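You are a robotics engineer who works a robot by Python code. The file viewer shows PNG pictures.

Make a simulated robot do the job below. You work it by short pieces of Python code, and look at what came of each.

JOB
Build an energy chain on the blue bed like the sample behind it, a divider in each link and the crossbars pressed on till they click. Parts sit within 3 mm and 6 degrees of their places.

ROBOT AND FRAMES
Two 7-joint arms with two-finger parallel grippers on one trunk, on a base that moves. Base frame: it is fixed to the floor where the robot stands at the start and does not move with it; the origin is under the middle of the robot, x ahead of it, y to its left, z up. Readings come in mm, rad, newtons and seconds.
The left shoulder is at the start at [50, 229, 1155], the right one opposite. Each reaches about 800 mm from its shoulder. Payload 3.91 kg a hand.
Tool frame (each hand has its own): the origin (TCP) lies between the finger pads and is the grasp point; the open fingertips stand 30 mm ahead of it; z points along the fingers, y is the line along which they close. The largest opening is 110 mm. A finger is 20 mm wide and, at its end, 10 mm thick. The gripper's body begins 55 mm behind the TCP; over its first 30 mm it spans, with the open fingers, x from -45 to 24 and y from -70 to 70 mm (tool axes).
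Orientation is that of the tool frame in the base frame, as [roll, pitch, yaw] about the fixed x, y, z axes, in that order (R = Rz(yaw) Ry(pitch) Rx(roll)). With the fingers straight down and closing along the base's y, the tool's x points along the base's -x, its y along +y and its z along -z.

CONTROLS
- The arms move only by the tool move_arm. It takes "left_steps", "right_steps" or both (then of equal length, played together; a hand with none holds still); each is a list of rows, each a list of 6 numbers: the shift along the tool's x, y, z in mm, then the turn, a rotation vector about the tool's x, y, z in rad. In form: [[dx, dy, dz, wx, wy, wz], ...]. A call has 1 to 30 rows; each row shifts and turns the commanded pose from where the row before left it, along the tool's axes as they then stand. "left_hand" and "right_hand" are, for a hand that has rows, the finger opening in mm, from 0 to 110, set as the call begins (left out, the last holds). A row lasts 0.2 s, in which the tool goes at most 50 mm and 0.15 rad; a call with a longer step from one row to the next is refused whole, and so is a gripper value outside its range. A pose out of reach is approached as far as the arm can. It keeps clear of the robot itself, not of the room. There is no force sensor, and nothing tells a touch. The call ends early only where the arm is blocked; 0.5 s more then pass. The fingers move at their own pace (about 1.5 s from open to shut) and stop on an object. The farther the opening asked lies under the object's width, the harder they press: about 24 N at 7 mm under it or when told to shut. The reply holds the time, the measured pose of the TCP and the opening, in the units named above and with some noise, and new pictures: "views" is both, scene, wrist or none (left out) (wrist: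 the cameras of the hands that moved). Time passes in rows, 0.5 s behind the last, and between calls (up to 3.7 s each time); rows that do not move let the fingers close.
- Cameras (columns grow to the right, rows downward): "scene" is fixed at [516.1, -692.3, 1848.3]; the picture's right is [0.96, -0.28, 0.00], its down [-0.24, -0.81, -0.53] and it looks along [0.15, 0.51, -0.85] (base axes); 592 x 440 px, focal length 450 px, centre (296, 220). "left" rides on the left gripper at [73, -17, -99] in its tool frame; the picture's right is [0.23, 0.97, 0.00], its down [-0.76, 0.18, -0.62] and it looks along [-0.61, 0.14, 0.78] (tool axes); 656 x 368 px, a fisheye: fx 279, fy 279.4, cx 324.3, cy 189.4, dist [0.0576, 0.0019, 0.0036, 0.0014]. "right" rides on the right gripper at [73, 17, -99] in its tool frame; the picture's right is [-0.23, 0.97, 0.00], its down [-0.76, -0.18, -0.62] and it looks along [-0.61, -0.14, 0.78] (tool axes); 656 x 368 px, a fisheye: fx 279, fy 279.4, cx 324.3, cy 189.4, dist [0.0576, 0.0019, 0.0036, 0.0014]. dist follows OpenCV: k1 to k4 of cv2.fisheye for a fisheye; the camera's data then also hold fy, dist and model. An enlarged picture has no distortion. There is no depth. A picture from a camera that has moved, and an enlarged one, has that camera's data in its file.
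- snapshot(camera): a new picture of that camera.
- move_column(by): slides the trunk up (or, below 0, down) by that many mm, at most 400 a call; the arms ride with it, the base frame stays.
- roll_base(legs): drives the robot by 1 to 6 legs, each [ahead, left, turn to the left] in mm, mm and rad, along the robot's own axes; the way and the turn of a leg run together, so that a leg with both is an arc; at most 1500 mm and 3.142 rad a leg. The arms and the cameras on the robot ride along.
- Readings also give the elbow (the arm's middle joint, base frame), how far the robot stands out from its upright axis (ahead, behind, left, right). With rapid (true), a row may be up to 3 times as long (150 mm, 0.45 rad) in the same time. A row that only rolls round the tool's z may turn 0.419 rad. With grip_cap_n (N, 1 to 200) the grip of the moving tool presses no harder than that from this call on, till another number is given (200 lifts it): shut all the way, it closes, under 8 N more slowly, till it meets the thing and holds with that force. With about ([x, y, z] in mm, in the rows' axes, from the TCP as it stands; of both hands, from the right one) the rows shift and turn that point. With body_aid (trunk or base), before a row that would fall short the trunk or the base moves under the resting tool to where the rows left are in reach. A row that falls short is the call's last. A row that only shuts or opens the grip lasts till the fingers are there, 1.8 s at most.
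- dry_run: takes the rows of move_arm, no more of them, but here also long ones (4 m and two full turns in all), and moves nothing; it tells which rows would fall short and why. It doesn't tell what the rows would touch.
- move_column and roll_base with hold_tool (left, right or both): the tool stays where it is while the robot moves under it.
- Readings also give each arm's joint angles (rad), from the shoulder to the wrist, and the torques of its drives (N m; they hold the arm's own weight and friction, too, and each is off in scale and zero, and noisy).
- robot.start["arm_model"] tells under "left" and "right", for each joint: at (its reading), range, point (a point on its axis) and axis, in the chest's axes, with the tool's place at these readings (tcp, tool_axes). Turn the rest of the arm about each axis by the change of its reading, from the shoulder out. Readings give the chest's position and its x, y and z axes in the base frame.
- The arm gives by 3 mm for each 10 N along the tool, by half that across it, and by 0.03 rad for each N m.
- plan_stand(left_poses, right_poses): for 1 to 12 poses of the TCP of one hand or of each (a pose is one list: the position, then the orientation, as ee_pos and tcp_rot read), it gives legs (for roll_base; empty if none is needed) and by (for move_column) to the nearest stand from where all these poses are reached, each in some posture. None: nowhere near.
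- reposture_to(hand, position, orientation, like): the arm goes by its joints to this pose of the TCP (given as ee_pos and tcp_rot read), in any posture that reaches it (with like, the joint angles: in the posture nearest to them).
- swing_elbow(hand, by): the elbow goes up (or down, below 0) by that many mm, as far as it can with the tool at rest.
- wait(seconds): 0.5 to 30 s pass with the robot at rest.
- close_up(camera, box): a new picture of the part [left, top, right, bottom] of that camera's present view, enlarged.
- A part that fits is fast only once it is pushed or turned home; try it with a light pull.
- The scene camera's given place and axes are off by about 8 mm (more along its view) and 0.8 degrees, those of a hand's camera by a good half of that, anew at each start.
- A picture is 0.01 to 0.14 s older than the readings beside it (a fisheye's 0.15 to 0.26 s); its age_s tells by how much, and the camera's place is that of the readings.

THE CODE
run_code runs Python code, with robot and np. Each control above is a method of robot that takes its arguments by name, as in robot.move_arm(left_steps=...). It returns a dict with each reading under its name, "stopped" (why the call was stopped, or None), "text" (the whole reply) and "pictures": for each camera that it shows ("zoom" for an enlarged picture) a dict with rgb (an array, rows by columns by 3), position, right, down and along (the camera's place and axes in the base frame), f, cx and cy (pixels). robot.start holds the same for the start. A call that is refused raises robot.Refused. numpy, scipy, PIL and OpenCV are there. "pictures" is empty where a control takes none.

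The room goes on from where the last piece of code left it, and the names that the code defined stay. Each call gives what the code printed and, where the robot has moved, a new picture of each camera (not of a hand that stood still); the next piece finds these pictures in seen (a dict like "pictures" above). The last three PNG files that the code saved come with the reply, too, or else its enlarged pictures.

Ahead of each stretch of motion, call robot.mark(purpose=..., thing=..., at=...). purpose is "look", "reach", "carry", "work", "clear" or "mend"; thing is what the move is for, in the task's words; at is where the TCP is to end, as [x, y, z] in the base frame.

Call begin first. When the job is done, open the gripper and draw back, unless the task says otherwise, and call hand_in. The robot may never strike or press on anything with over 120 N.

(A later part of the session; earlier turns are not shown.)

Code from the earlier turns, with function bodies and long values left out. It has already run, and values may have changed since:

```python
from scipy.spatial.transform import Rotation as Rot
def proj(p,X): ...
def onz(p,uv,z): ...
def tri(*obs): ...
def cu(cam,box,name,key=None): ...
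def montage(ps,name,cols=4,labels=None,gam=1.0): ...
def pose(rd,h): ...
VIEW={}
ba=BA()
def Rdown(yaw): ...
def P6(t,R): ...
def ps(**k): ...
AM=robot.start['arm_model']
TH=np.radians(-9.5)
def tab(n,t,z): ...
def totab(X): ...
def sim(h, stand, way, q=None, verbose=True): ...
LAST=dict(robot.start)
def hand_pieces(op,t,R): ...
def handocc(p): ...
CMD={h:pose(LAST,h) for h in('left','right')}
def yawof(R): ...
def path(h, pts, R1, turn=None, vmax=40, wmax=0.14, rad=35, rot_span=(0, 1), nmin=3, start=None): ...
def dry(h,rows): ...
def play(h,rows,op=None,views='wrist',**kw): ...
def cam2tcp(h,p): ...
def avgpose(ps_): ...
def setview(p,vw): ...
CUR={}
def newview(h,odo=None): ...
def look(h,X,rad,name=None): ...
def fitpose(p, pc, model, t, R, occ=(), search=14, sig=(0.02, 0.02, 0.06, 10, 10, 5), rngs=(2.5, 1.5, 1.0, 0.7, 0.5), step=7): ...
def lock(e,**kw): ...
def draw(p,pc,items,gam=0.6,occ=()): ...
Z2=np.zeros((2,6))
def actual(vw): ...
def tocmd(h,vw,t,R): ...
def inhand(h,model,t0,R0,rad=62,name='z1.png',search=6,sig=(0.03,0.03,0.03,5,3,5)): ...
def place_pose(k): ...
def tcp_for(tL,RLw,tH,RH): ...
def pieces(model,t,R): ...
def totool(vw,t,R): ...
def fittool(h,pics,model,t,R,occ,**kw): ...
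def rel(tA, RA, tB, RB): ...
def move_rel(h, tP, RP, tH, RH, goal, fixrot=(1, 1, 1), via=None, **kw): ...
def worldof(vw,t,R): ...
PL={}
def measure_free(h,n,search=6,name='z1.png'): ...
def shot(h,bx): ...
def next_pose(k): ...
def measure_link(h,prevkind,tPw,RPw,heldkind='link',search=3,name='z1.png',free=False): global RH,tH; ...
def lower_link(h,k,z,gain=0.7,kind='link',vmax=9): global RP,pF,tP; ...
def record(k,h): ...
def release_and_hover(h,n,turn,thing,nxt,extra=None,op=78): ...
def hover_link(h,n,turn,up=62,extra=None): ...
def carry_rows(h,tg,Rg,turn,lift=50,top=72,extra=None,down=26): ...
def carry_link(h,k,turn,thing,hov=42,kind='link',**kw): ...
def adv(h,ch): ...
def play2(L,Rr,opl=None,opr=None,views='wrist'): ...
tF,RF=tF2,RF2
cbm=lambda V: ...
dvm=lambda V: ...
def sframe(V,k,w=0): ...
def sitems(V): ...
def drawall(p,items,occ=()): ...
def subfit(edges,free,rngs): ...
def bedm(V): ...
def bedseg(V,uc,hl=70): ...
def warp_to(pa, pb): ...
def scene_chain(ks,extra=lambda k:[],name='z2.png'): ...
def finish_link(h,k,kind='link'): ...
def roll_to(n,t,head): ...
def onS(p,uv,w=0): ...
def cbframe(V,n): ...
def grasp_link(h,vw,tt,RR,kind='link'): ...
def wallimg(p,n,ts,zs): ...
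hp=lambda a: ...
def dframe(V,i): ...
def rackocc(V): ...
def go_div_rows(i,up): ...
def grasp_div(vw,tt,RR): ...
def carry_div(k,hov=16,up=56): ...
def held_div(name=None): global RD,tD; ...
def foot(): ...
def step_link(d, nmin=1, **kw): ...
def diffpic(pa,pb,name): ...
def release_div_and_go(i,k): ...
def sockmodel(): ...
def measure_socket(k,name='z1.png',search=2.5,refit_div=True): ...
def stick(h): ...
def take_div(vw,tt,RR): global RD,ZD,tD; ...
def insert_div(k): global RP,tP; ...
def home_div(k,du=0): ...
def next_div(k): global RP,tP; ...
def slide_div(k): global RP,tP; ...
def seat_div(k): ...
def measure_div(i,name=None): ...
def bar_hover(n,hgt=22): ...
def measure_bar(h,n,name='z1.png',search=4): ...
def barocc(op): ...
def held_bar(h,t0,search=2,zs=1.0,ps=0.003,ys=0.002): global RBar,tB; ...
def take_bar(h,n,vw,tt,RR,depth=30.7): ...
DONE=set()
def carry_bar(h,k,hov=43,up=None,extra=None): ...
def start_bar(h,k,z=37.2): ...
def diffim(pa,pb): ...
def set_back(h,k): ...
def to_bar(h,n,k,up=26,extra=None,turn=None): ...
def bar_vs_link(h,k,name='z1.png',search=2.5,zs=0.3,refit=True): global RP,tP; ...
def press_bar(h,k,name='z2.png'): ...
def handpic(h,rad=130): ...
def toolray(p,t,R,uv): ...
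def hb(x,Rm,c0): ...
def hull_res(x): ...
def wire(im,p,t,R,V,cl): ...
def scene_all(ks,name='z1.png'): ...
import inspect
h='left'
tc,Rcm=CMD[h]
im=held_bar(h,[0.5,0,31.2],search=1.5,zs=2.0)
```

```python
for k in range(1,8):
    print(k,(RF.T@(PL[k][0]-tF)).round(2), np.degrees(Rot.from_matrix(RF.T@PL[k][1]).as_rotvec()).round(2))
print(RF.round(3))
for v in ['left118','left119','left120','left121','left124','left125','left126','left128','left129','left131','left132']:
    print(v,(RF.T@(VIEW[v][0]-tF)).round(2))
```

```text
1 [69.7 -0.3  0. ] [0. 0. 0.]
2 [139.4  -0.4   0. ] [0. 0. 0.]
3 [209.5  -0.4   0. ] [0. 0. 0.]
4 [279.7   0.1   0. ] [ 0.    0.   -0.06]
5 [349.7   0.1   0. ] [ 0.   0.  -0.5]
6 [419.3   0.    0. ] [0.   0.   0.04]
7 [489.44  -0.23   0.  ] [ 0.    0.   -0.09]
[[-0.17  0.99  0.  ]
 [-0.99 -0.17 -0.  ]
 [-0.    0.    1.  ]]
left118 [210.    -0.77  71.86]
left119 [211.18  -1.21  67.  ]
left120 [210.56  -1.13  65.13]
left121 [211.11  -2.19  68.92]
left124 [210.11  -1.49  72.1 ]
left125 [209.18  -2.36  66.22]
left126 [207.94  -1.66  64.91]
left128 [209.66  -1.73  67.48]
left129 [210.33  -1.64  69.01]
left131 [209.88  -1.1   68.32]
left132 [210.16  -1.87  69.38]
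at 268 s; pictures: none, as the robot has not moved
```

```python
h='left';k=3
tc,Rcm=CMD[h]; zc=PL[k][0][2]+tB[2]
g=RF@[0,0.8,0]
play(h,path(h,[np.r_[(tc+g)[:2],zc+34.9]],Rcm,nmin=2),views=None)
robot.mark(purpose='clear',thing='crossbar on link 3',at=[float(v) for v in CMD[h][0]+[0,0,25]])
play(h,np.zeros((1,6)),70,views=None); DONE.add(3)
vw=newview(h)
im=held_bar(h,[0.2,0,31.5],search=1.5,zs=2.0)
p=bar_vs_link(h,3,zs=0.1,refit=False)
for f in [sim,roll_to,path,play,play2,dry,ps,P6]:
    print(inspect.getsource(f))
```

```text
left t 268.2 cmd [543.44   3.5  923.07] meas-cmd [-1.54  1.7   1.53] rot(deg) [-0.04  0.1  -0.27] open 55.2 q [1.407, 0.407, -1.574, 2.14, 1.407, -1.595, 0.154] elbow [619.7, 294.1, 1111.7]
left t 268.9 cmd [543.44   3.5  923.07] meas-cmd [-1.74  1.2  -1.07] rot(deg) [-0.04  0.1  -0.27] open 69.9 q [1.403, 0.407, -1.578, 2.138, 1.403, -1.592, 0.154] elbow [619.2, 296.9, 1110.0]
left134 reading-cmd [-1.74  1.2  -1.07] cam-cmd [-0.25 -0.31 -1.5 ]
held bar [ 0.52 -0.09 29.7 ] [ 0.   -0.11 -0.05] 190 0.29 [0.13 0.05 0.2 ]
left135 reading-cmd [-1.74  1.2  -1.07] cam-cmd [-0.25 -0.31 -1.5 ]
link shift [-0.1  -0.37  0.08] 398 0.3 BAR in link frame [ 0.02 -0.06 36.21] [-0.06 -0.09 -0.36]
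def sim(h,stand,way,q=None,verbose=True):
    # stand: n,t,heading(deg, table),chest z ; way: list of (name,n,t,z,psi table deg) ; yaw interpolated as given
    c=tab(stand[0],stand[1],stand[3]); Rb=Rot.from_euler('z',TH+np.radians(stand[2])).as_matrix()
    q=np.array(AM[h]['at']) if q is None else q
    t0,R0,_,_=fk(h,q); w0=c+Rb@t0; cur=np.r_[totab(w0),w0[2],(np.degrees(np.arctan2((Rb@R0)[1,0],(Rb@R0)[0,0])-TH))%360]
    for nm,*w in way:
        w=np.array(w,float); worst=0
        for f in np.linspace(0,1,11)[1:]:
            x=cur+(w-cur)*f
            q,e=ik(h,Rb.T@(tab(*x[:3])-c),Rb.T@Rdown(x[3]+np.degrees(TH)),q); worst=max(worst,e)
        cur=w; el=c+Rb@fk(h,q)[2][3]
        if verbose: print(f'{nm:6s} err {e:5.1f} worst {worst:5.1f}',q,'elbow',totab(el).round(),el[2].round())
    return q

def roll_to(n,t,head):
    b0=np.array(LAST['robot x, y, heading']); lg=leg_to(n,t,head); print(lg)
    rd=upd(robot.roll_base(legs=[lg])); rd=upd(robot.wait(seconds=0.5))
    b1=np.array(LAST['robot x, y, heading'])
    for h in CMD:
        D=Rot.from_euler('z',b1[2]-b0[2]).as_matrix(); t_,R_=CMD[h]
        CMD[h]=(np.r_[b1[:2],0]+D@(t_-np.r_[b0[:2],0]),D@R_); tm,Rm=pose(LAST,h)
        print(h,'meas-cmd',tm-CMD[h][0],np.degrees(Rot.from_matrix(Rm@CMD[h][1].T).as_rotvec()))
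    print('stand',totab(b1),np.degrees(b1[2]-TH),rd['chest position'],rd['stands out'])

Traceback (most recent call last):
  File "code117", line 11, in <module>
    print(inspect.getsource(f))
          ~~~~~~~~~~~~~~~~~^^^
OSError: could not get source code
at 269 s; pictures: scene, left, z1.png
```

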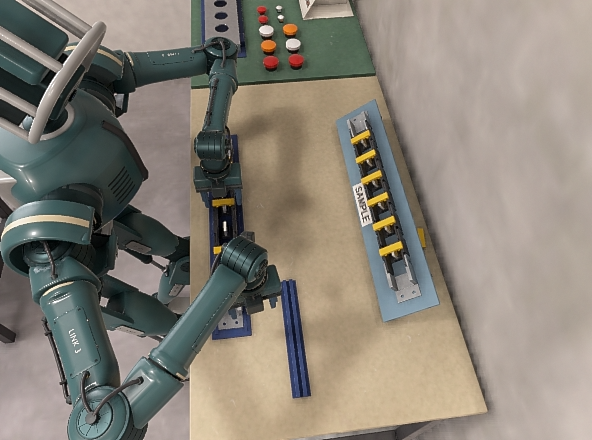

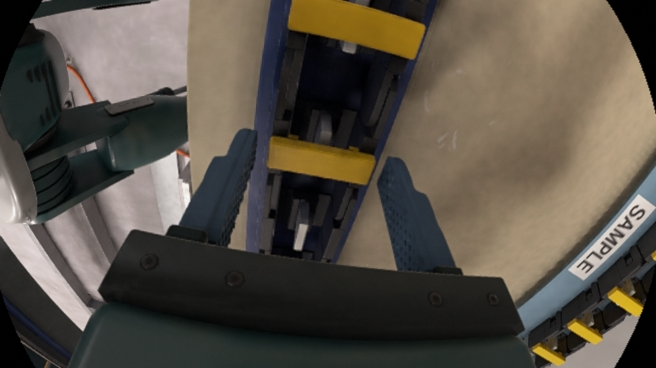

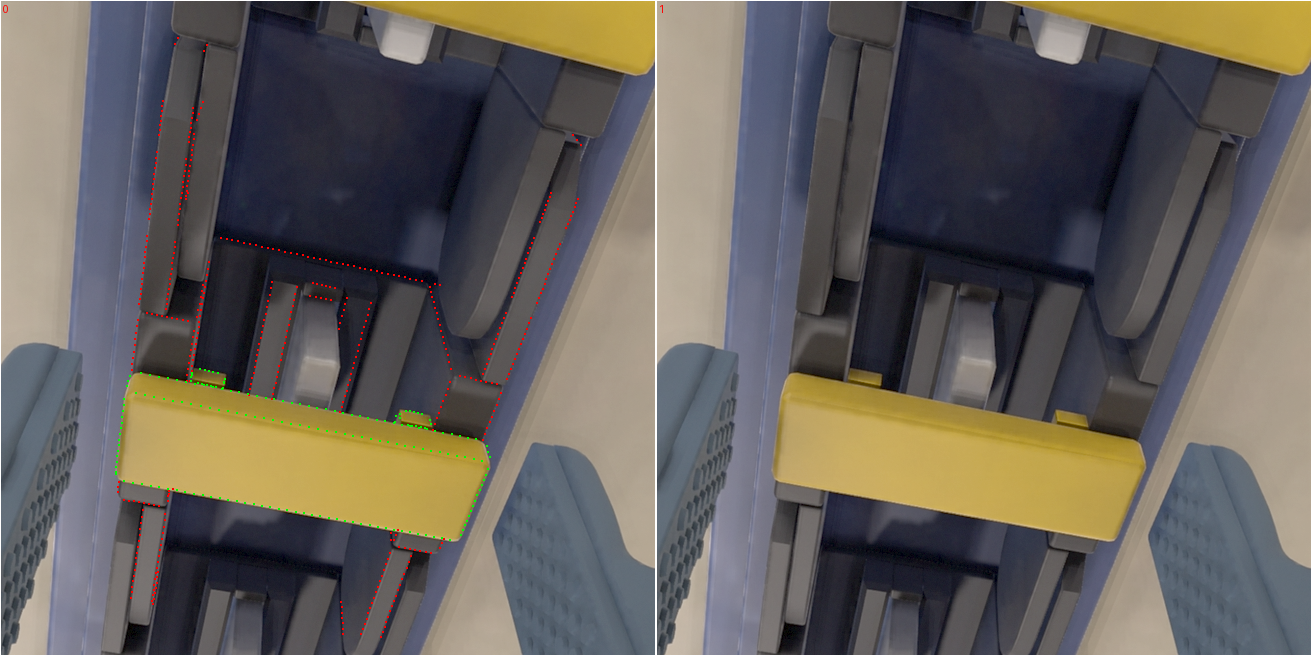

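```python
b=np.array(LAST['robot x, y, heading']); print(totab(b),np.degrees(b[2]-TH),LAST['chest position'],LAST['stands out'])
print({k:v for k,v in LAST.items() if k not in('text','pictures')})
for h in CMD: print(h,totab(CMD[h][0]),CMD[h][0][2],np.degrees(np.arctan2(CMD[h][1][1,0],CMD[h][1][0,0])-TH))
print(AM['right']['range'])
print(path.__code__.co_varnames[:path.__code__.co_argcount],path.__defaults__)
s=robot.snapshot(camera='scene')['pictures']['scene']
p=robot.close_up(camera='scene',box=[370,180,490,300])
```

```text
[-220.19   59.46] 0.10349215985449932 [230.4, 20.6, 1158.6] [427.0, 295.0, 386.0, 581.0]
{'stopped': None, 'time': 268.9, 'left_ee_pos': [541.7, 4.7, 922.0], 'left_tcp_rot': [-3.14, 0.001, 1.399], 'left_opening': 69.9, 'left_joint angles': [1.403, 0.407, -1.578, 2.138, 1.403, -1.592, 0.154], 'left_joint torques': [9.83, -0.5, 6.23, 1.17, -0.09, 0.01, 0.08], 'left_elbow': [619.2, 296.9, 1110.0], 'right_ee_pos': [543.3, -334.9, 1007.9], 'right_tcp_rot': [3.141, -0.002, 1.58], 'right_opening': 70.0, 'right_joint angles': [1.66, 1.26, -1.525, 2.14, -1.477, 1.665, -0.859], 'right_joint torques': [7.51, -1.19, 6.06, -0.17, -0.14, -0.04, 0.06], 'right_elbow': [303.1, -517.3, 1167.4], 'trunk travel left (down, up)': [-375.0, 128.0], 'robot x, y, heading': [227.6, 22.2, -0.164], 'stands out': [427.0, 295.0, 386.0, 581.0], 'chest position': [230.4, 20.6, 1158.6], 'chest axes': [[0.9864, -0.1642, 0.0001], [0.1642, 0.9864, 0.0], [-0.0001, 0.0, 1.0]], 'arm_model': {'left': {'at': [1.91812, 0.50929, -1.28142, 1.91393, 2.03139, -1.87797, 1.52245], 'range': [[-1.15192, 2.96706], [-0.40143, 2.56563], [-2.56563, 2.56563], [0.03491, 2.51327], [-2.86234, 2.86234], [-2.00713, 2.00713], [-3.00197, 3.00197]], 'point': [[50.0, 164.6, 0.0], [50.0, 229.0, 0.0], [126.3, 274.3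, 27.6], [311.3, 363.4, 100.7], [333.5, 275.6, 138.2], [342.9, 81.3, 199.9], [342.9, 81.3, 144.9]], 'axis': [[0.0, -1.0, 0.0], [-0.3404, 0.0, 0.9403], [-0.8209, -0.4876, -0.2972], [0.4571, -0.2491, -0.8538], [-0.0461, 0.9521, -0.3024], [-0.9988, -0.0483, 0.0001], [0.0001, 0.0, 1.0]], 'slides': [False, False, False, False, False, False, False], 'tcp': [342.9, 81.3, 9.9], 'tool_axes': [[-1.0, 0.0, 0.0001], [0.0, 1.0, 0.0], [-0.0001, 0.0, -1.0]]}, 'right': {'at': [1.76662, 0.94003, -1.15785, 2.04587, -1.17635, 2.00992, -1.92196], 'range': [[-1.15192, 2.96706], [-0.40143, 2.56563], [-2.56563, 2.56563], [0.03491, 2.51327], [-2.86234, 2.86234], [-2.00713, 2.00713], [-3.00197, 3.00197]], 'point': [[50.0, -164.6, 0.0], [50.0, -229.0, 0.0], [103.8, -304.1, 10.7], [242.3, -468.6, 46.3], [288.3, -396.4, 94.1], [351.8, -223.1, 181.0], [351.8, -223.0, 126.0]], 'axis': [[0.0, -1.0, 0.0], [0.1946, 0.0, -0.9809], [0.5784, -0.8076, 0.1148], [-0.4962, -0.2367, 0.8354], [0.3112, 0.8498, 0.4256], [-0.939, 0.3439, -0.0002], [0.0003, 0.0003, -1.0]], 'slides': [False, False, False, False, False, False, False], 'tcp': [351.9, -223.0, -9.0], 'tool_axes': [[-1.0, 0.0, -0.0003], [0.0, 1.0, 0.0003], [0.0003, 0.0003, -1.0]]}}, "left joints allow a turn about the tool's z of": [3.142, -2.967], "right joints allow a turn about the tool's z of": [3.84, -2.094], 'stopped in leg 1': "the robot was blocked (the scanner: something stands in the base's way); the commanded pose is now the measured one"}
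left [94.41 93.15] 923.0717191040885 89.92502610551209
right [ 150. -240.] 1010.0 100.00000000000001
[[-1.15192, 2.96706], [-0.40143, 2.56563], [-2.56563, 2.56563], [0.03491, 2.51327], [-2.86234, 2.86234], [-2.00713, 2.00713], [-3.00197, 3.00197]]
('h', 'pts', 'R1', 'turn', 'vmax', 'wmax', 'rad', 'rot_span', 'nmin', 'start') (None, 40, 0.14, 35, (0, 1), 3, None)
at 269 s; pictures: 758_zoom.png
```

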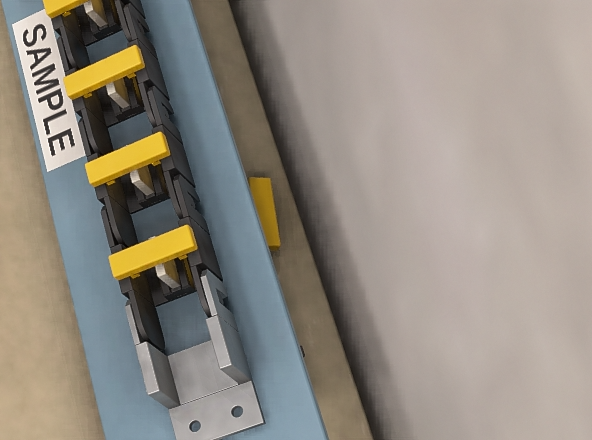

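```python
q0=np.array(LAST['right_joint angles'])
for head in (60,65,70,75):
  for cz in (1158.6,):
    print('--- head',head,cz)
    # sim needs start from current q in chest frame
    def sim2(h,stand,way,q):
        c=tab(stand[0],stand[1],stand[3]); Rb=Rot.from_euler('z',TH+np.radians(stand[2])).as_matrix()
        return sim(h,stand,way,q=q)
    q=sim2('right',(-218,60,head,cz),[('over',450,0,1035,175),('hover',583,-50,1030,175),('mid',585,-50,950,175),('grasp',585,-50,885,175),('g170',585,-50,885,170.7)],q0.copy())
```

```text
--- head 60 1158.6
over   err   0.0 worst   0.0 [ 1.7   1.8  -1.46  1.62 -1.59  1.81 -2.19] elbow [ 245. -209.] 1154.0
hover  err   0.0 worst   0.0 [ 1.7   1.47 -1.44  0.75 -1.75  1.76 -2.74] elbow [ 296. -122.] 1168.0
mid    err   0.0 worst   0.0 [ 1.49  1.49 -1.56  0.76 -1.52  1.52 -2.73] elbow [ 294. -125.] 1155.0
grasp  err   0.0 worst   0.0 [ 1.31  1.44 -1.65  0.7  -1.33  1.33 -2.77] elbow [ 298. -113.] 1141.0
g170   err   0.0 worst   0.0 [ 1.31  1.44 -1.65  0.7  -1.33  1.33 -2.7 ] elbow [ 298. -113.] 1141.0
--- head 65 1158.6
over   err   0.0 worst   0.0 [ 1.7   1.94 -1.44  1.65 -1.6   1.83 -2.22] elbow [ 240. -201.] 1149.0
hover  err   0.0 worst   0.0 [ 1.68  1.61 -1.38  0.79 -1.78  1.78 -2.76] elbow [ 295. -116.] 1163.0
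mid    err   0.0 worst   0.0 [ 1.53  1.63 -1.62  0.8  -1.51  1.51 -2.75] elbow [ 293. -121.] 1158.0
grasp  err   0.0 worst   0.0 [ 1.39  1.57 -1.8   0.74 -1.26  1.3  -2.8 ] elbow [ 299. -106.] 1151.0
g170   err   0.0 worst   0.0 [ 1.39  1.57 -1.8   0.74 -1.26  1.3  -2.72] elbow [ 299. -106.] 1151.0
--- head 70 1158.6
over   err   0.0 worst   0.0 [ 1.7   2.08 -1.41  1.66 -1.61  1.84 -2.26] elbow [ 233. -192.] 1145.0
hover  err   0.0 worst   0.0 [ 1.63  1.74 -1.33  0.8  -1.79  1.78 -2.79] elbow [ 294. -107.] 1161.0
mid    err   0.0 worst   0.0 [ 1.61  1.76 -1.67  0.81 -1.53  1.52 -2.78] elbow [ 291. -112.] 1155.0
grasp  err   0.0 worst   0.0 [ 1.58  1.7  -1.99  0.75 -1.27  1.3  -2.82] elbow [298. -98.] 1150.0
g170   err   0.0 worst   0.0 [ 1.58  1.7  -1.99  0.75 -1.27  1.3  -2.75] elbow [298. -98.] 1150.0
--- head 75 1158.6
over   err   0.0 worst   0.0 [ 1.69  2.21 -1.39  1.66 -1.62  1.86 -2.31] elbow [ 225. -181.] 1142.0
hover  err   0.0 worst   0.0 [ 1.58  1.85 -1.29  0.79 -1.78  1.77 -2.83] elbow [291. -95.] 1163.0
mid    err   0.0 worst   0.0 [ 1.69  1.88 -1.68  0.8  -1.6   1.55 -2.82] elbow [ 288. -100.] 1147.0
grasp  err   0.0 worst   0.0 [ 1.81  1.85 -2.04  0.74 -1.44  1.36 -2.85] elbow [293. -90.] 1134.0
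g170   err   0.0 worst   0.0 [ 1.81  1.84 -2.04  0.74 -1.43  1.36 -2.78] elbow [293. -90.] 1134.0
at 269 s; pictures: none, as the robot has not moved
```

```python
h='left'
c=CMD[h][0]; tg=tab(95,360,1030); Rg=Rdown(135+np.degrees(TH))
rows=path(h,[c+[0,0,75],tg],Rg,rad=35,rot_span=(0.25,1)); txt=dry(h,rows); print(txt[:300],len(rows))
q=sim('left',(-220,59,0,1158.6),[('up',94,93,1000,90),('park',95,360,1030,135)],q=np.array(LAST['left_joint angles']))
if 'every row is in reach' in txt:
    robot.mark(purpose='clear',thing='crossbar on link 3',at=[float(v) for v in tg])
    play(h,rows,70)
    print(LAST['stands out'])
```

```text
every row is in reach 11
up     err   0.0 worst   0.0 [ 1.54  0.4  -1.43  2.13  1.61 -1.7   0.17] elbow [123. 390.] 1152.0
park   err   0.0 worst   0.0 [ 1.54  1.38 -1.3   2.32  1.74 -1.75  0.17] elbow [-92. 589.] 1162.0
left t 271.6 cmd [ 588.07  266.6  1030.  ] meas-cmd [-1.37  1.2  -0.7 ] rot(deg) [-0.07  0.2   0.04] open 69.9 q [1.538, 1.388, -1.276, 2.323, 1.751, -1.763, 0.166] elbow [439.0, 521.7, 1155.1]
[427.0, 295.0, 594.0, 581.0]
at 272 s; pictures: scene, left
```

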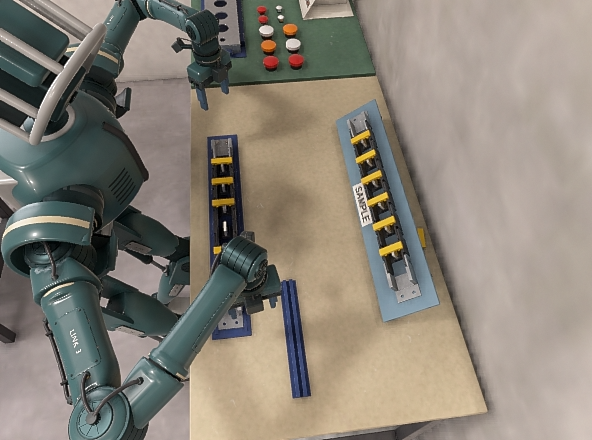

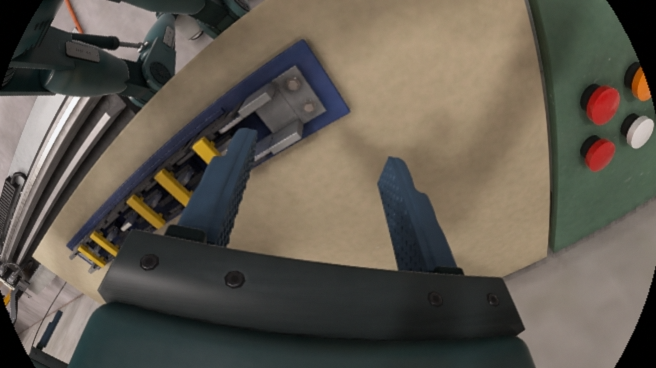

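```python
robot.mark(purpose='reach',thing='crossbar for link 4',at=[float(v) for v in tab(585,-50,885)])
roll_to(-218,58,60)
print(LAST.get('stopped'))
```

```text
[1.1781553526224886, -2.5674564142431167, 1.0453912722571364]
left meas-cmd [-4.82 -0.39 -1.5 ] [-0.03 -0.    0.1 ]
right meas-cmd [-1.63  2.51 -0.2 ] [0.14 0.05 0.26]
stand [-215.92   55.21] 59.97758175102553 [231.5, 19.4, 1153.4] [427.0, 295.0, 594.0, 581.0]
None
at 275 s; pictures: scene, right, left
```

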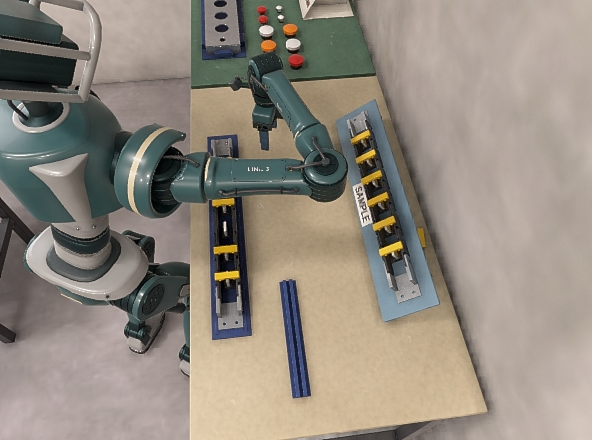

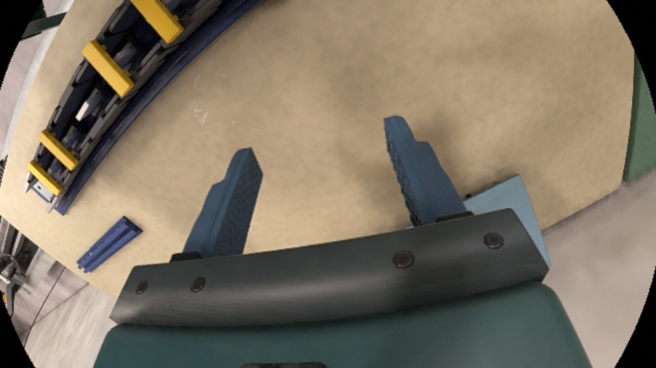

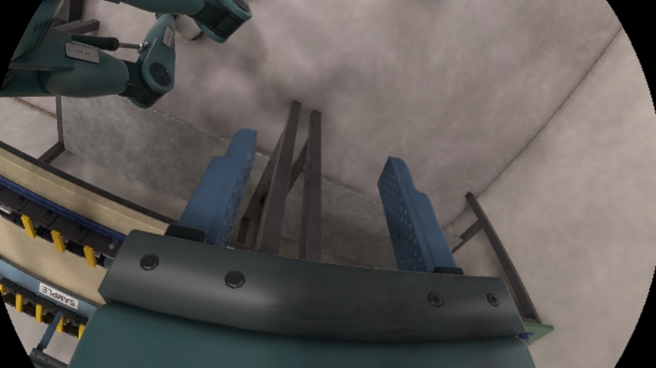

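```python
h='right'
for hh in ('right','left'):
    a=pose(LAST,hh); b=cam2tcp(hh,seen[hh]); print(hh,a[0]-CMD[hh][0],b[0]-CMD[hh][0])
    CMD[hh]=avgpose([a,b])
print(totab(CMD[h][0]),CMD[h][0][2],LAST['right_joint angles'])
RG=lambda psi:Rdown(psi+np.degrees(TH))
hv=tab(572,-50,1020)
rows=path(h,[tab(380,110,1040),tab(545,-30,1040),hv],RG(175),rad=40,rot_span=(0.1,0.9))
print(len(rows),dry(h,rows))
r2=path(h,[tab(585,-50,1000),tab(585,-50,885)],RG(175),start=(hv,RG(175)))
print(dry(h,np.vstack([rows,r2])))
r2=path(h,[tab(585,-50,1000),tab(585,-50,885)],RG(180),start=(hv,RG(175)))
print(dry(h,np.vstack([rows,r2])))
```

```text
right [-1.63  2.51 -0.2 ] [-1.56  1.88 -0.91]
left [-4.82 -0.39 -1.5 ] [-5.26 -1.3  -0.9 ]
[227.04 226.95] 1009.4474973155666 [1.667, 1.258, -1.52, 2.138, -1.468, 1.674, -0.859]
14 every row is in reach
every row is in reach
every row is in reach
at 275 s; pictures: scene
```

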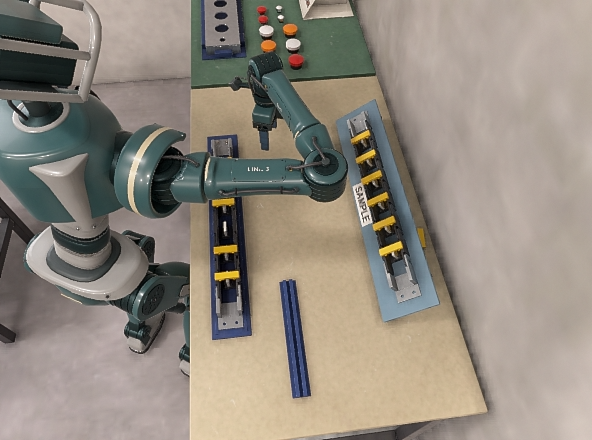

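```python
robot.mark(purpose='reach',thing='crossbar for link 4',at=[float(v) for v in tab(585,-50,885)])
play(h,np.vstack([rows,Z2]),70)
vwH=newview(h)
pH=CUR[h]
pb=look(h,tab(589,-50,860),70)
montage([pb],'z1.png',cols=1)
```

```text
right t 278.8 cmd [ 990.85 -216.51 1020.  ] meas-cmd [ 0.75 -0.19  2.5 ] rot(deg) [ 0.09 -0.26 -0.09] open 70.0 q [1.552, 1.541, -1.307, 0.89, -1.728, 1.756, -2.669] elbow [698.9, -260.9, 1160.5]
right136 reading-cmd [ 0.75 -0.19  2.5 ] cam-cmd [-0.58  0.52  0.47]
at 279 s; pictures: scene, right, z1.png
```

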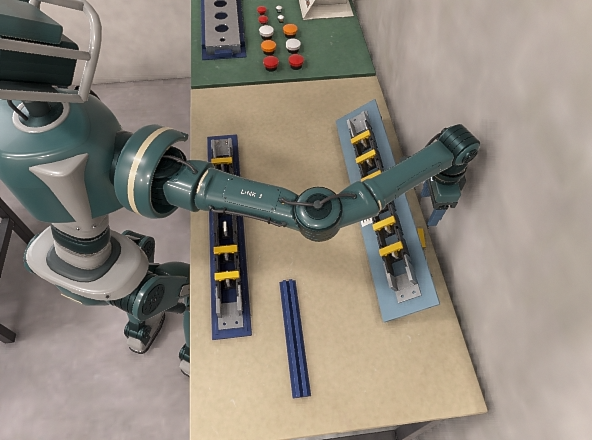

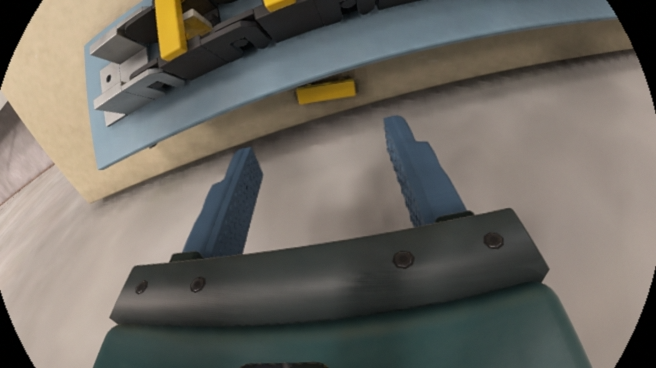

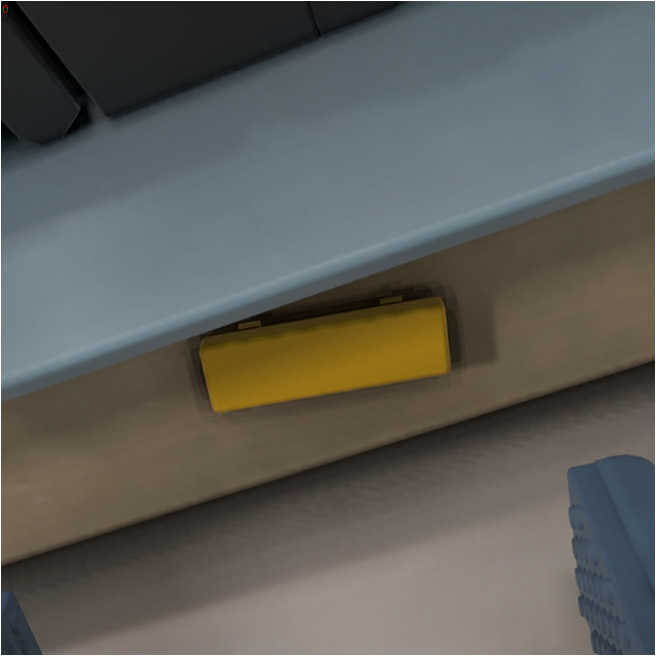

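```python
X=tab(589,-50,0)
ba.add('c6',np.array([X[0],X[1],TH+np.radians(-9.3)]))
vw,tt,RR=measure_bar(h,'c6',name='z1.png',search=6)
print(totab(tt),tt[2],yawof(RR)-np.degrees(TH))
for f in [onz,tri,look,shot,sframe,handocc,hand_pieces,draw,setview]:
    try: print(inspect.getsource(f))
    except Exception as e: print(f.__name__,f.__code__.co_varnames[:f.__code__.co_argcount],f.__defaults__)
```

```text
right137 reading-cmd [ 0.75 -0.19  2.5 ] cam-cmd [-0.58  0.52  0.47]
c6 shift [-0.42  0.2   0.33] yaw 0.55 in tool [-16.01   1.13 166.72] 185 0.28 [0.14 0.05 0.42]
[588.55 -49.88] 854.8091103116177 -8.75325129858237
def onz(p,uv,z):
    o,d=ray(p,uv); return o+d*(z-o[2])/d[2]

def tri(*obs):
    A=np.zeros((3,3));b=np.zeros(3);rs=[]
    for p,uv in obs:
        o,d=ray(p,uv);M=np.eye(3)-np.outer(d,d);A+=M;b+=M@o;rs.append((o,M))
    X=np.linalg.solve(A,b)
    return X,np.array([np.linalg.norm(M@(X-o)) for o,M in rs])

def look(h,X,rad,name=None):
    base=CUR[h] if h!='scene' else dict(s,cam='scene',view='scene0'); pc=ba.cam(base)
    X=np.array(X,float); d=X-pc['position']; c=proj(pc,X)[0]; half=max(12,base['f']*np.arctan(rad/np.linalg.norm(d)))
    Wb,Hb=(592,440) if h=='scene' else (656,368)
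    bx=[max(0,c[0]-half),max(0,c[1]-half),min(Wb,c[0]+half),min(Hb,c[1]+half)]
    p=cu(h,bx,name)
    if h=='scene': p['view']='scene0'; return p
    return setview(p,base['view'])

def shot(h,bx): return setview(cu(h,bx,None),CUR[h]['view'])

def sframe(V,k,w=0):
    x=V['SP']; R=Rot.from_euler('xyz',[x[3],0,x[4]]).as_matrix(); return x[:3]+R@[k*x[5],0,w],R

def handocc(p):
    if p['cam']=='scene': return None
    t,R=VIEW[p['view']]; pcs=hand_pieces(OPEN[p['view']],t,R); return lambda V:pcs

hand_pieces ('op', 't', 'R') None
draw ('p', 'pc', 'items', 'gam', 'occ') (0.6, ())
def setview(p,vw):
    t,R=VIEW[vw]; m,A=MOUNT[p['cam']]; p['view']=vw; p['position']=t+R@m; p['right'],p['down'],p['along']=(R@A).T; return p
at 279 s; pictures: z1.png
```

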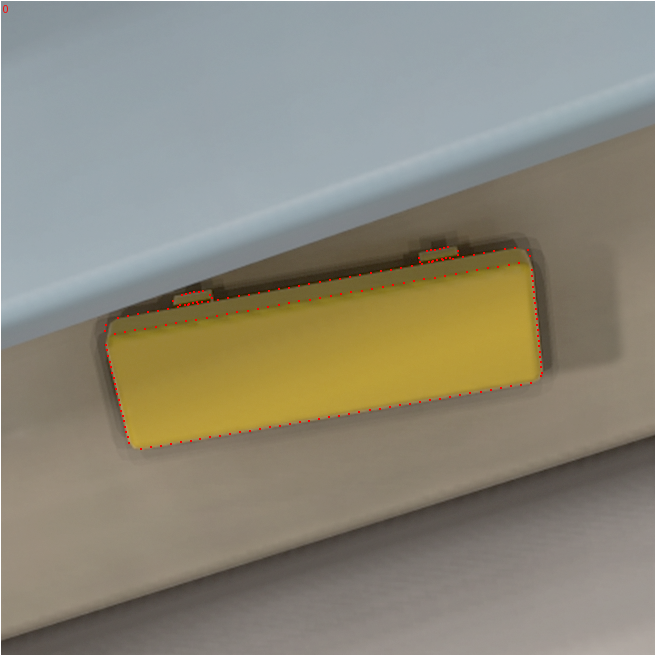

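```python
p=look(h,tab(589,-50,860),70); pc=ba.cam(p)
import cv2
rgb=p['rgb'].astype(float)
def edge_rows(rgb,x,y0,y1):
    col=rgb[y0:y1,x-3:x+4].mean(1); s_=col[:,2]-col[:,0]; g=-np.diff(s_); i=np.argmax(g); 
    return y0+i+1.0
for x in (20,150,330,480,630):
    y=edge_rows(rgb,x,100,430)
    print(x,y,[ (totab(onz(pc,(x,y),z)).round(1),z) for z in (942,945,947)])
for x,y in ((5,564),(330,455),(650,363)):
    print('table edge',totab(onz(pc,(x,y),850.1)).round(1))
print('cam',totab(pc['position']),pc['position'][2])
a=shot(h,[40,100,240,240]); b=shot(h,[230,90,430,240]); c_=shot(h,[480,0,656,130])
montage([dict(q,rgb=(255*(q['rgb']/255.)**0.7).astype(np.uint8)) for q in (a,b,c_)],'z1.png',cols=2)
```

```text
20 396.0 [(array([550.8, -89.6]), 942), (array([550. , -88.5]), 945), (array([549.4, -87.8]), 947)]
150 351.0 [(array([550.8, -67.2]), 942), (array([550. , -66.5]), 945), (array([549.4, -66. ]), 947)]
330 315.0 [(array([554.6, -39. ]), 942), (array([553.6, -38.8]), 945), (array([553. , -38.6]), 947)]
480 237.0 [(array([551. , -14.8]), 942), (array([550.1, -14.9]), 945), (array([549.5, -15. ]), 947)]
630 185.0 [(array([551. ,   7.1]), 942), (array([550.1,   6.6]), 945), (array([549.5,   6.2]), 947)]
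table edge [ 616.6 -148.9]
table edge [615.1 -57.3]
table edge [617.4  21.9]
cam [500.2  -24.05] 1119.8245932000564
at 279 s; pictures: z1.png
```

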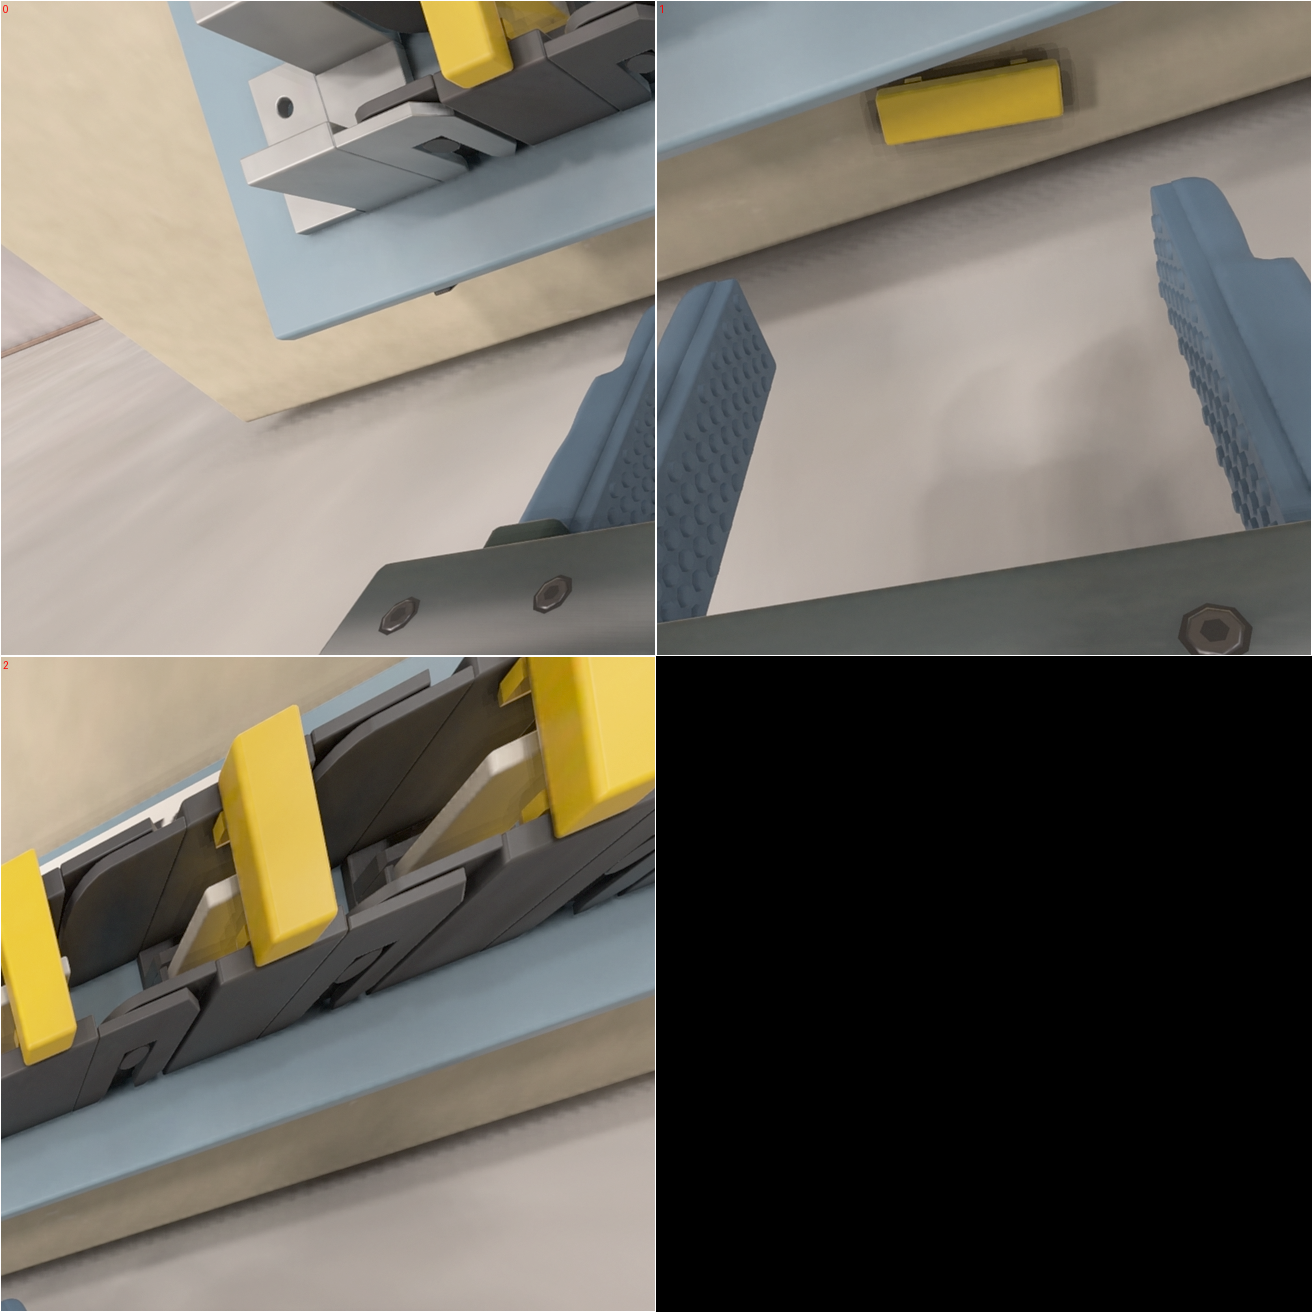

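```python
w=shot(h,[0,110,100,210]); pcw=ba.cam(w)
montage([w],'z1.png',cols=1)
pca=ba.cam(a)
for uv in ((5,354),(98,319)):
    print(totab(onz(pca,uv,0)).round(1))
print(totab(onz(pca,(247,421),850.1)))
```

```text
[  622.  -2196.4]
[  625.2 -1869.7]
[ 615.27 -463.21]
at 279 s; pictures: z1.png
```

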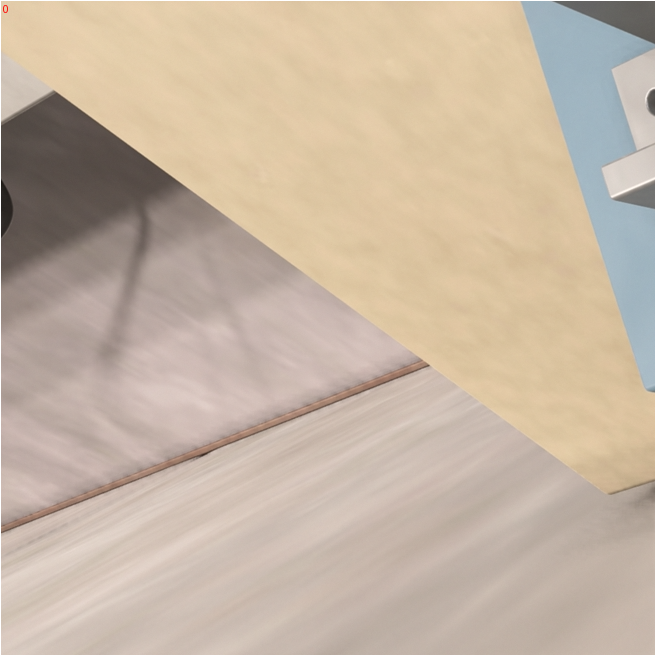

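```python
from scipy.ndimage import gaussian_filter, map_coordinates
sc=[]
for bx in ([420,130,592,258],[420,230,592,358],[420,312,592,440]):
    q=cu('scene',bx,None); q['view']='scene0'; sc.append(q)
wr=[shot(h,bx) for bx in ([0,150,200,368],[120,120,320,300],[240,80,440,260],[400,50,656,300])]
def rect(pics,nw,ts,zs):
    T,Zz=np.meshgrid(ts,zs); X=np.array([tab(nw,0,0)+ (tab(0,1,0)-tab(0,0,0))*t_+[0,0,z_] for t_,z_ in zip(T.ravel()[:1],Zz.ravel()[:1])])
    et=tab(0,1,0)-tab(0,0,0); X=tab(nw,0,0)+T.reshape(-1,1)*et+Zz.reshape(-1,1)*np.array([0,0,1.])
    out=np.full((len(X),3),np.nan)
    for q in pics:
        pc=ba.cam(q); uv=proj(pc,X); H,W=q['rgb'].shape[:2]
        ok=(uv[:,0]>1)&(uv[:,0]<W-2)&(uv[:,1]>1)&(uv[:,1]<H-2)&((X-pc['position'])@pc['along']>0)&np.isnan(out[:,0])
        for c in range(3): out[ok,c]=map_coordinates(q['rgb'][...,c].astype(float),[uv[ok,1]-0.5,uv[ok,0]-0.5],order=1)
    return out.reshape(T.shape+(3,))
ts=np.arange(250,-750,-1.5); zs=np.arange(1150,650,-1.5)
A=rect(sc,640,ts,zs); B=rect(wr,640,ts,zs)
def enh(A):
    g=np.nanmean(A,2); m=~np.isnan(g); g=np.where(m,g,0); lo=gaussian_filter(g,25)/np.maximum(gaussian_filter(m*1.,25),1e-3)
    return np.where(m,np.clip(128+(gaussian_filter(g,1)-lo)*8,0,255),0).astype(np.uint8)
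from PIL import Image
Image.fromarray(np.vstack([np.hstack([np.nan_to_num(A).astype(np.uint8),np.dstack([enh(A)]*3)]),np.hstack([np.nan_to_num(B).astype(np.uint8),np.dstack([enh(B)]*3)])])).save('z1.png')
```

```text
code127:18: RuntimeWarning: Mean of empty slice
  g=np.nanmean(A,2); m=~np.isnan(g); g=np.where(m,g,0); lo=gaussian_filter(g,25)/np.maximum(gaussian_filter(m*1.,25),1e-3)
at 279 s; pictures: z1.png
```

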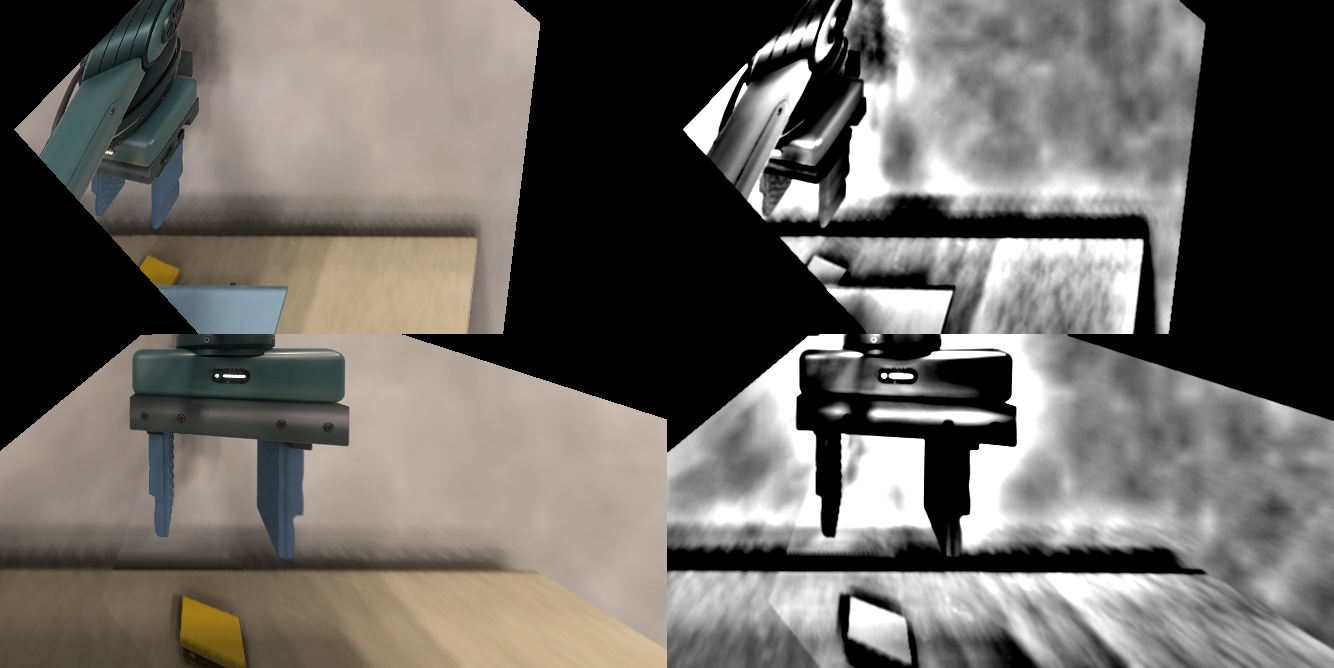

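```python
ts=np.arange(-200,-620,-2.); zs=np.arange(1150,880,-2.)
res=[]
for nw in np.arange(616,672,3.):
    A=rect(sc,nw,ts,zs); B=rect(wr,nw,ts,zs)
    def prep(A):
        g=A.mean(2); m=(~np.isnan(g))&(g>150)&(A[...,0]>A[...,2])
        from scipy.ndimage import binary_erosion
        m=binary_erosion(m,iterations=3); g=np.where(m,g,0)
        f=lambda s_:gaussian_filter(g,s_)/np.maximum(gaussian_filter(m*1.,s_),1e-3)
        return f(2)-f(10),m
    with np.errstate(invalid='ignore'):
        a_,ma=prep(A); b_,mb=prep(B)
    m=ma&mb; res.append((nw,np.corrcoef(a_[m],b_[m])[0,1],m.sum()))
print(np.array(res).round(3).tolist())
```

```text
[[616.0, 0.028, 15960.0], [619.0, 0.111, 16402.0], [622.0, 0.301, 16851.0], [625.0, 0.63, 17195.0], [628.0, 0.905, 17399.0], [631.0, 0.78, 17507.0], [634.0, 0.415, 17496.0], [637.0, 0.175, 17387.0], [640.0, 0.114, 17208.0], [643.0, 0.103, 17021.0], [646.0, 0.049, 16828.0], [649.0, -0.007, 16617.0], [652.0, 0.008, 16406.0], [655.0, 0.047, 16169.0], [658.0, 0.035, 15929.0], [661.0, -0.012, 15638.0], [664.0, -0.074, 15290.0], [667.0, -0.115, 14954.0], [670.0, -0.132, 14537.0]]
at 279 s; pictures: none, as the robot has not moved
```

```python
for V in hand_pieces(70,np.zeros(3),np.eye(3)): print(V.min(0).round(1),V.max(0).round(1))
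print(ba.v['SP'])
for k in range(0,8):
    t_,R_=sframe(ba.v,k); pts=np.array([t_+R_@[0,y,42.2] for y in(-27.8,27.8)]); print(k,[ (totab(x).round(1).tolist(),x[2].round(1)) for x in pts])
tH,RH=VIEW[vw]
q=look('scene',tH+[0,0,60],130); pcq=ba.cam(q)
img=Image.fromarray((255*(q['rgb']/255.)**0.7).astype(np.uint8)).resize((1184,880),Image.LANCZOS)
from PIL import ImageDraw
d=ImageDraw.Draw(img)
def wire(lo,hi,col):
    import itertools
    C=np.array(list(itertools.product(*zip(lo,hi))),float); uv=proj(pcq,C@RH.T+tH)*2
    for i in range(8):
        for j in range(i):
            if (C[i]!=C[j]).sum()==1: d.line([tuple(uv[i]),tuple(uv[j])],fill=col,width=1)
wire((-45,-20,-110),(-23,20,-55),(255,0,0)); wire((-24,-55,-110),(24,55,-55),(255,255,0))
img.save('z1.png')
```

```text
[-11.5  34.    8. ] [11.5 46.5 31. ]
[-13.  34. -56.] [13. 53.  9.]
[-11.5 -46.5   8. ] [ 11.5 -34.   31. ]
[-13. -53. -56.] [ 13. -34.   9.]
[ -46.  -75. -130.] [ 27.  75. -53.]
[976.75 142.83 912.84   0.61  -1.74  69.92  36.12  32.59]
0 [([451.8, 302.2], np.float64(931.3)), ([497.2, 302.1], np.float64(963.3))]
1 [([451.6, 232.2], np.float64(931.3)), ([497.1, 232.2], np.float64(963.3))]
2 [([451.5, 162.3], np.float64(931.3)), ([497.0, 162.3], np.float64(963.3))]
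3 [([451.4, 92.4], np.float64(931.3)), ([496.8, 92.3], np.float64(963.3))]
4 [([451.3, 22.5], np.float64(931.3)), ([496.7, 22.4], np.float64(963.3))]
5 [([451.2, -47.4], np.float64(931.3)), ([496.6, -47.5], np.float64(963.3))]
6 [([451.0, -117.3], np.float64(931.3)), ([496.5, -117.4], np.float64(963.3))]
7 [([450.9, -187.2], np.float64(931.3)), ([496.4, -187.3], np.float64(963.3))]
at 279 s; pictures: z1.png
```

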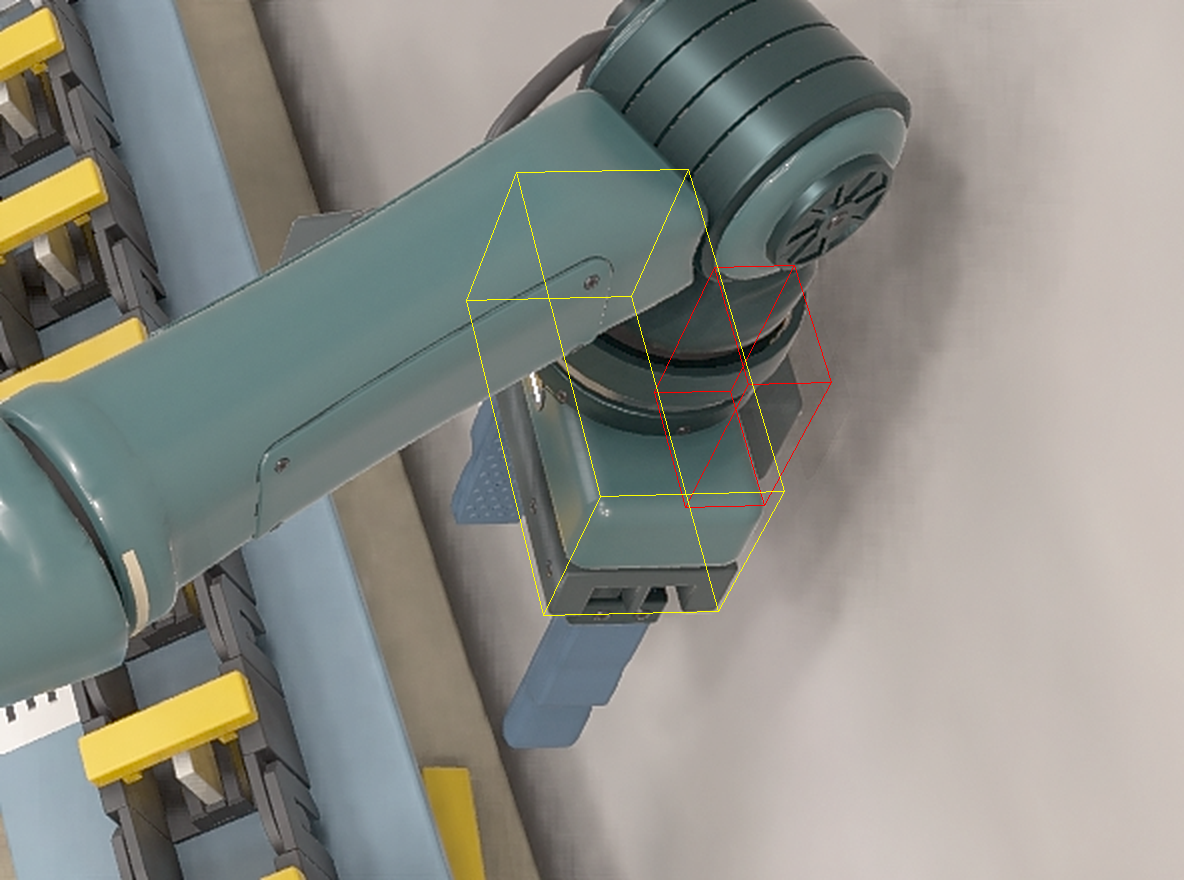

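```python
h='right'
def RLean(psi,th): return RG(psi)@Rot.from_euler('y',-np.radians(th)).as_matrix()
R6=RLean(179.5,4.5)
tip2tcp=lambda n,t,z,R:tab(n,t,z)-R@[0,0,30]
pre=tip2tcp(584,-50,875,R6)
c=CMD[h][0]
rows=path(h,[pre+(tab(-5,0,45)-tab(0,0,0)),pre],R6,vmax=20,rad=15,rot_span=(0,0.55))
txt=dry(h,rows); print(txt,len(rows))
print(totab(R6@[0,0,1]+tab(0,0,0)),(R6@[0,0,1])[2])
if 'every row is in reach' in txt:
    play(h,np.vstack([rows,Z2]),70)
    vw,tt,RR=measure_bar(h,'c6',name='z1.png',search=4)
    print(totab(tt),tt[2],yawof(RR)-np.degrees(TH))
```

```text
every row is in reach 8
[ 0.08 -0.  ] -0.996917333733128
right t 280.9 cmd [1000.37 -218.08  904.91] meas-cmd [ 0.63  1.28 -0.01] rot(deg) [ 0.07  0.19 -0.23] open 70.0 q [1.279, 1.555, -1.515, 0.923, -1.463, 1.312, -2.721] elbow [694.8, -263.7, 1147.8]
right138 reading-cmd [ 0.63  1.28 -0.01] cam-cmd [-0.1   0.99 -0.33]
Traceback (most recent call last):
  File "code130", line 12, in <module>
    vw,tt,RR=measure_bar(h,'c6',name='z1.png',search=4)
             ~~~~~~~~~~~^^^^^^^^^^^^^^^^^^^^^^^^^^^^^^^
  File "code88", line 6, in measure_bar
    tt,RR,inf=fitpose(p,ba.cam(p),cbm(ba.v),t,R,occ,search=search,sig=(1e-4,1e-4,0.05,4,4,1.0))
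              ~~~~~~~^^^^^^^^^^^^^^^^^^^^^^^^^^^^^^^^^^^^^^^^^^^^^^^^^^^^^^^^^^^^^^^^^^^^^^^^^^
  File "code128", line 6, in prep
    g=A.mean(2); m=(~np.isnan(g))&(g>150)&(A[...,0]>A[...,2])
      ^^^^^^
AttributeError: 'dict' object has no attribute 'mean'
at 281 s; pictures: scene, right, 791_zoom.png
```

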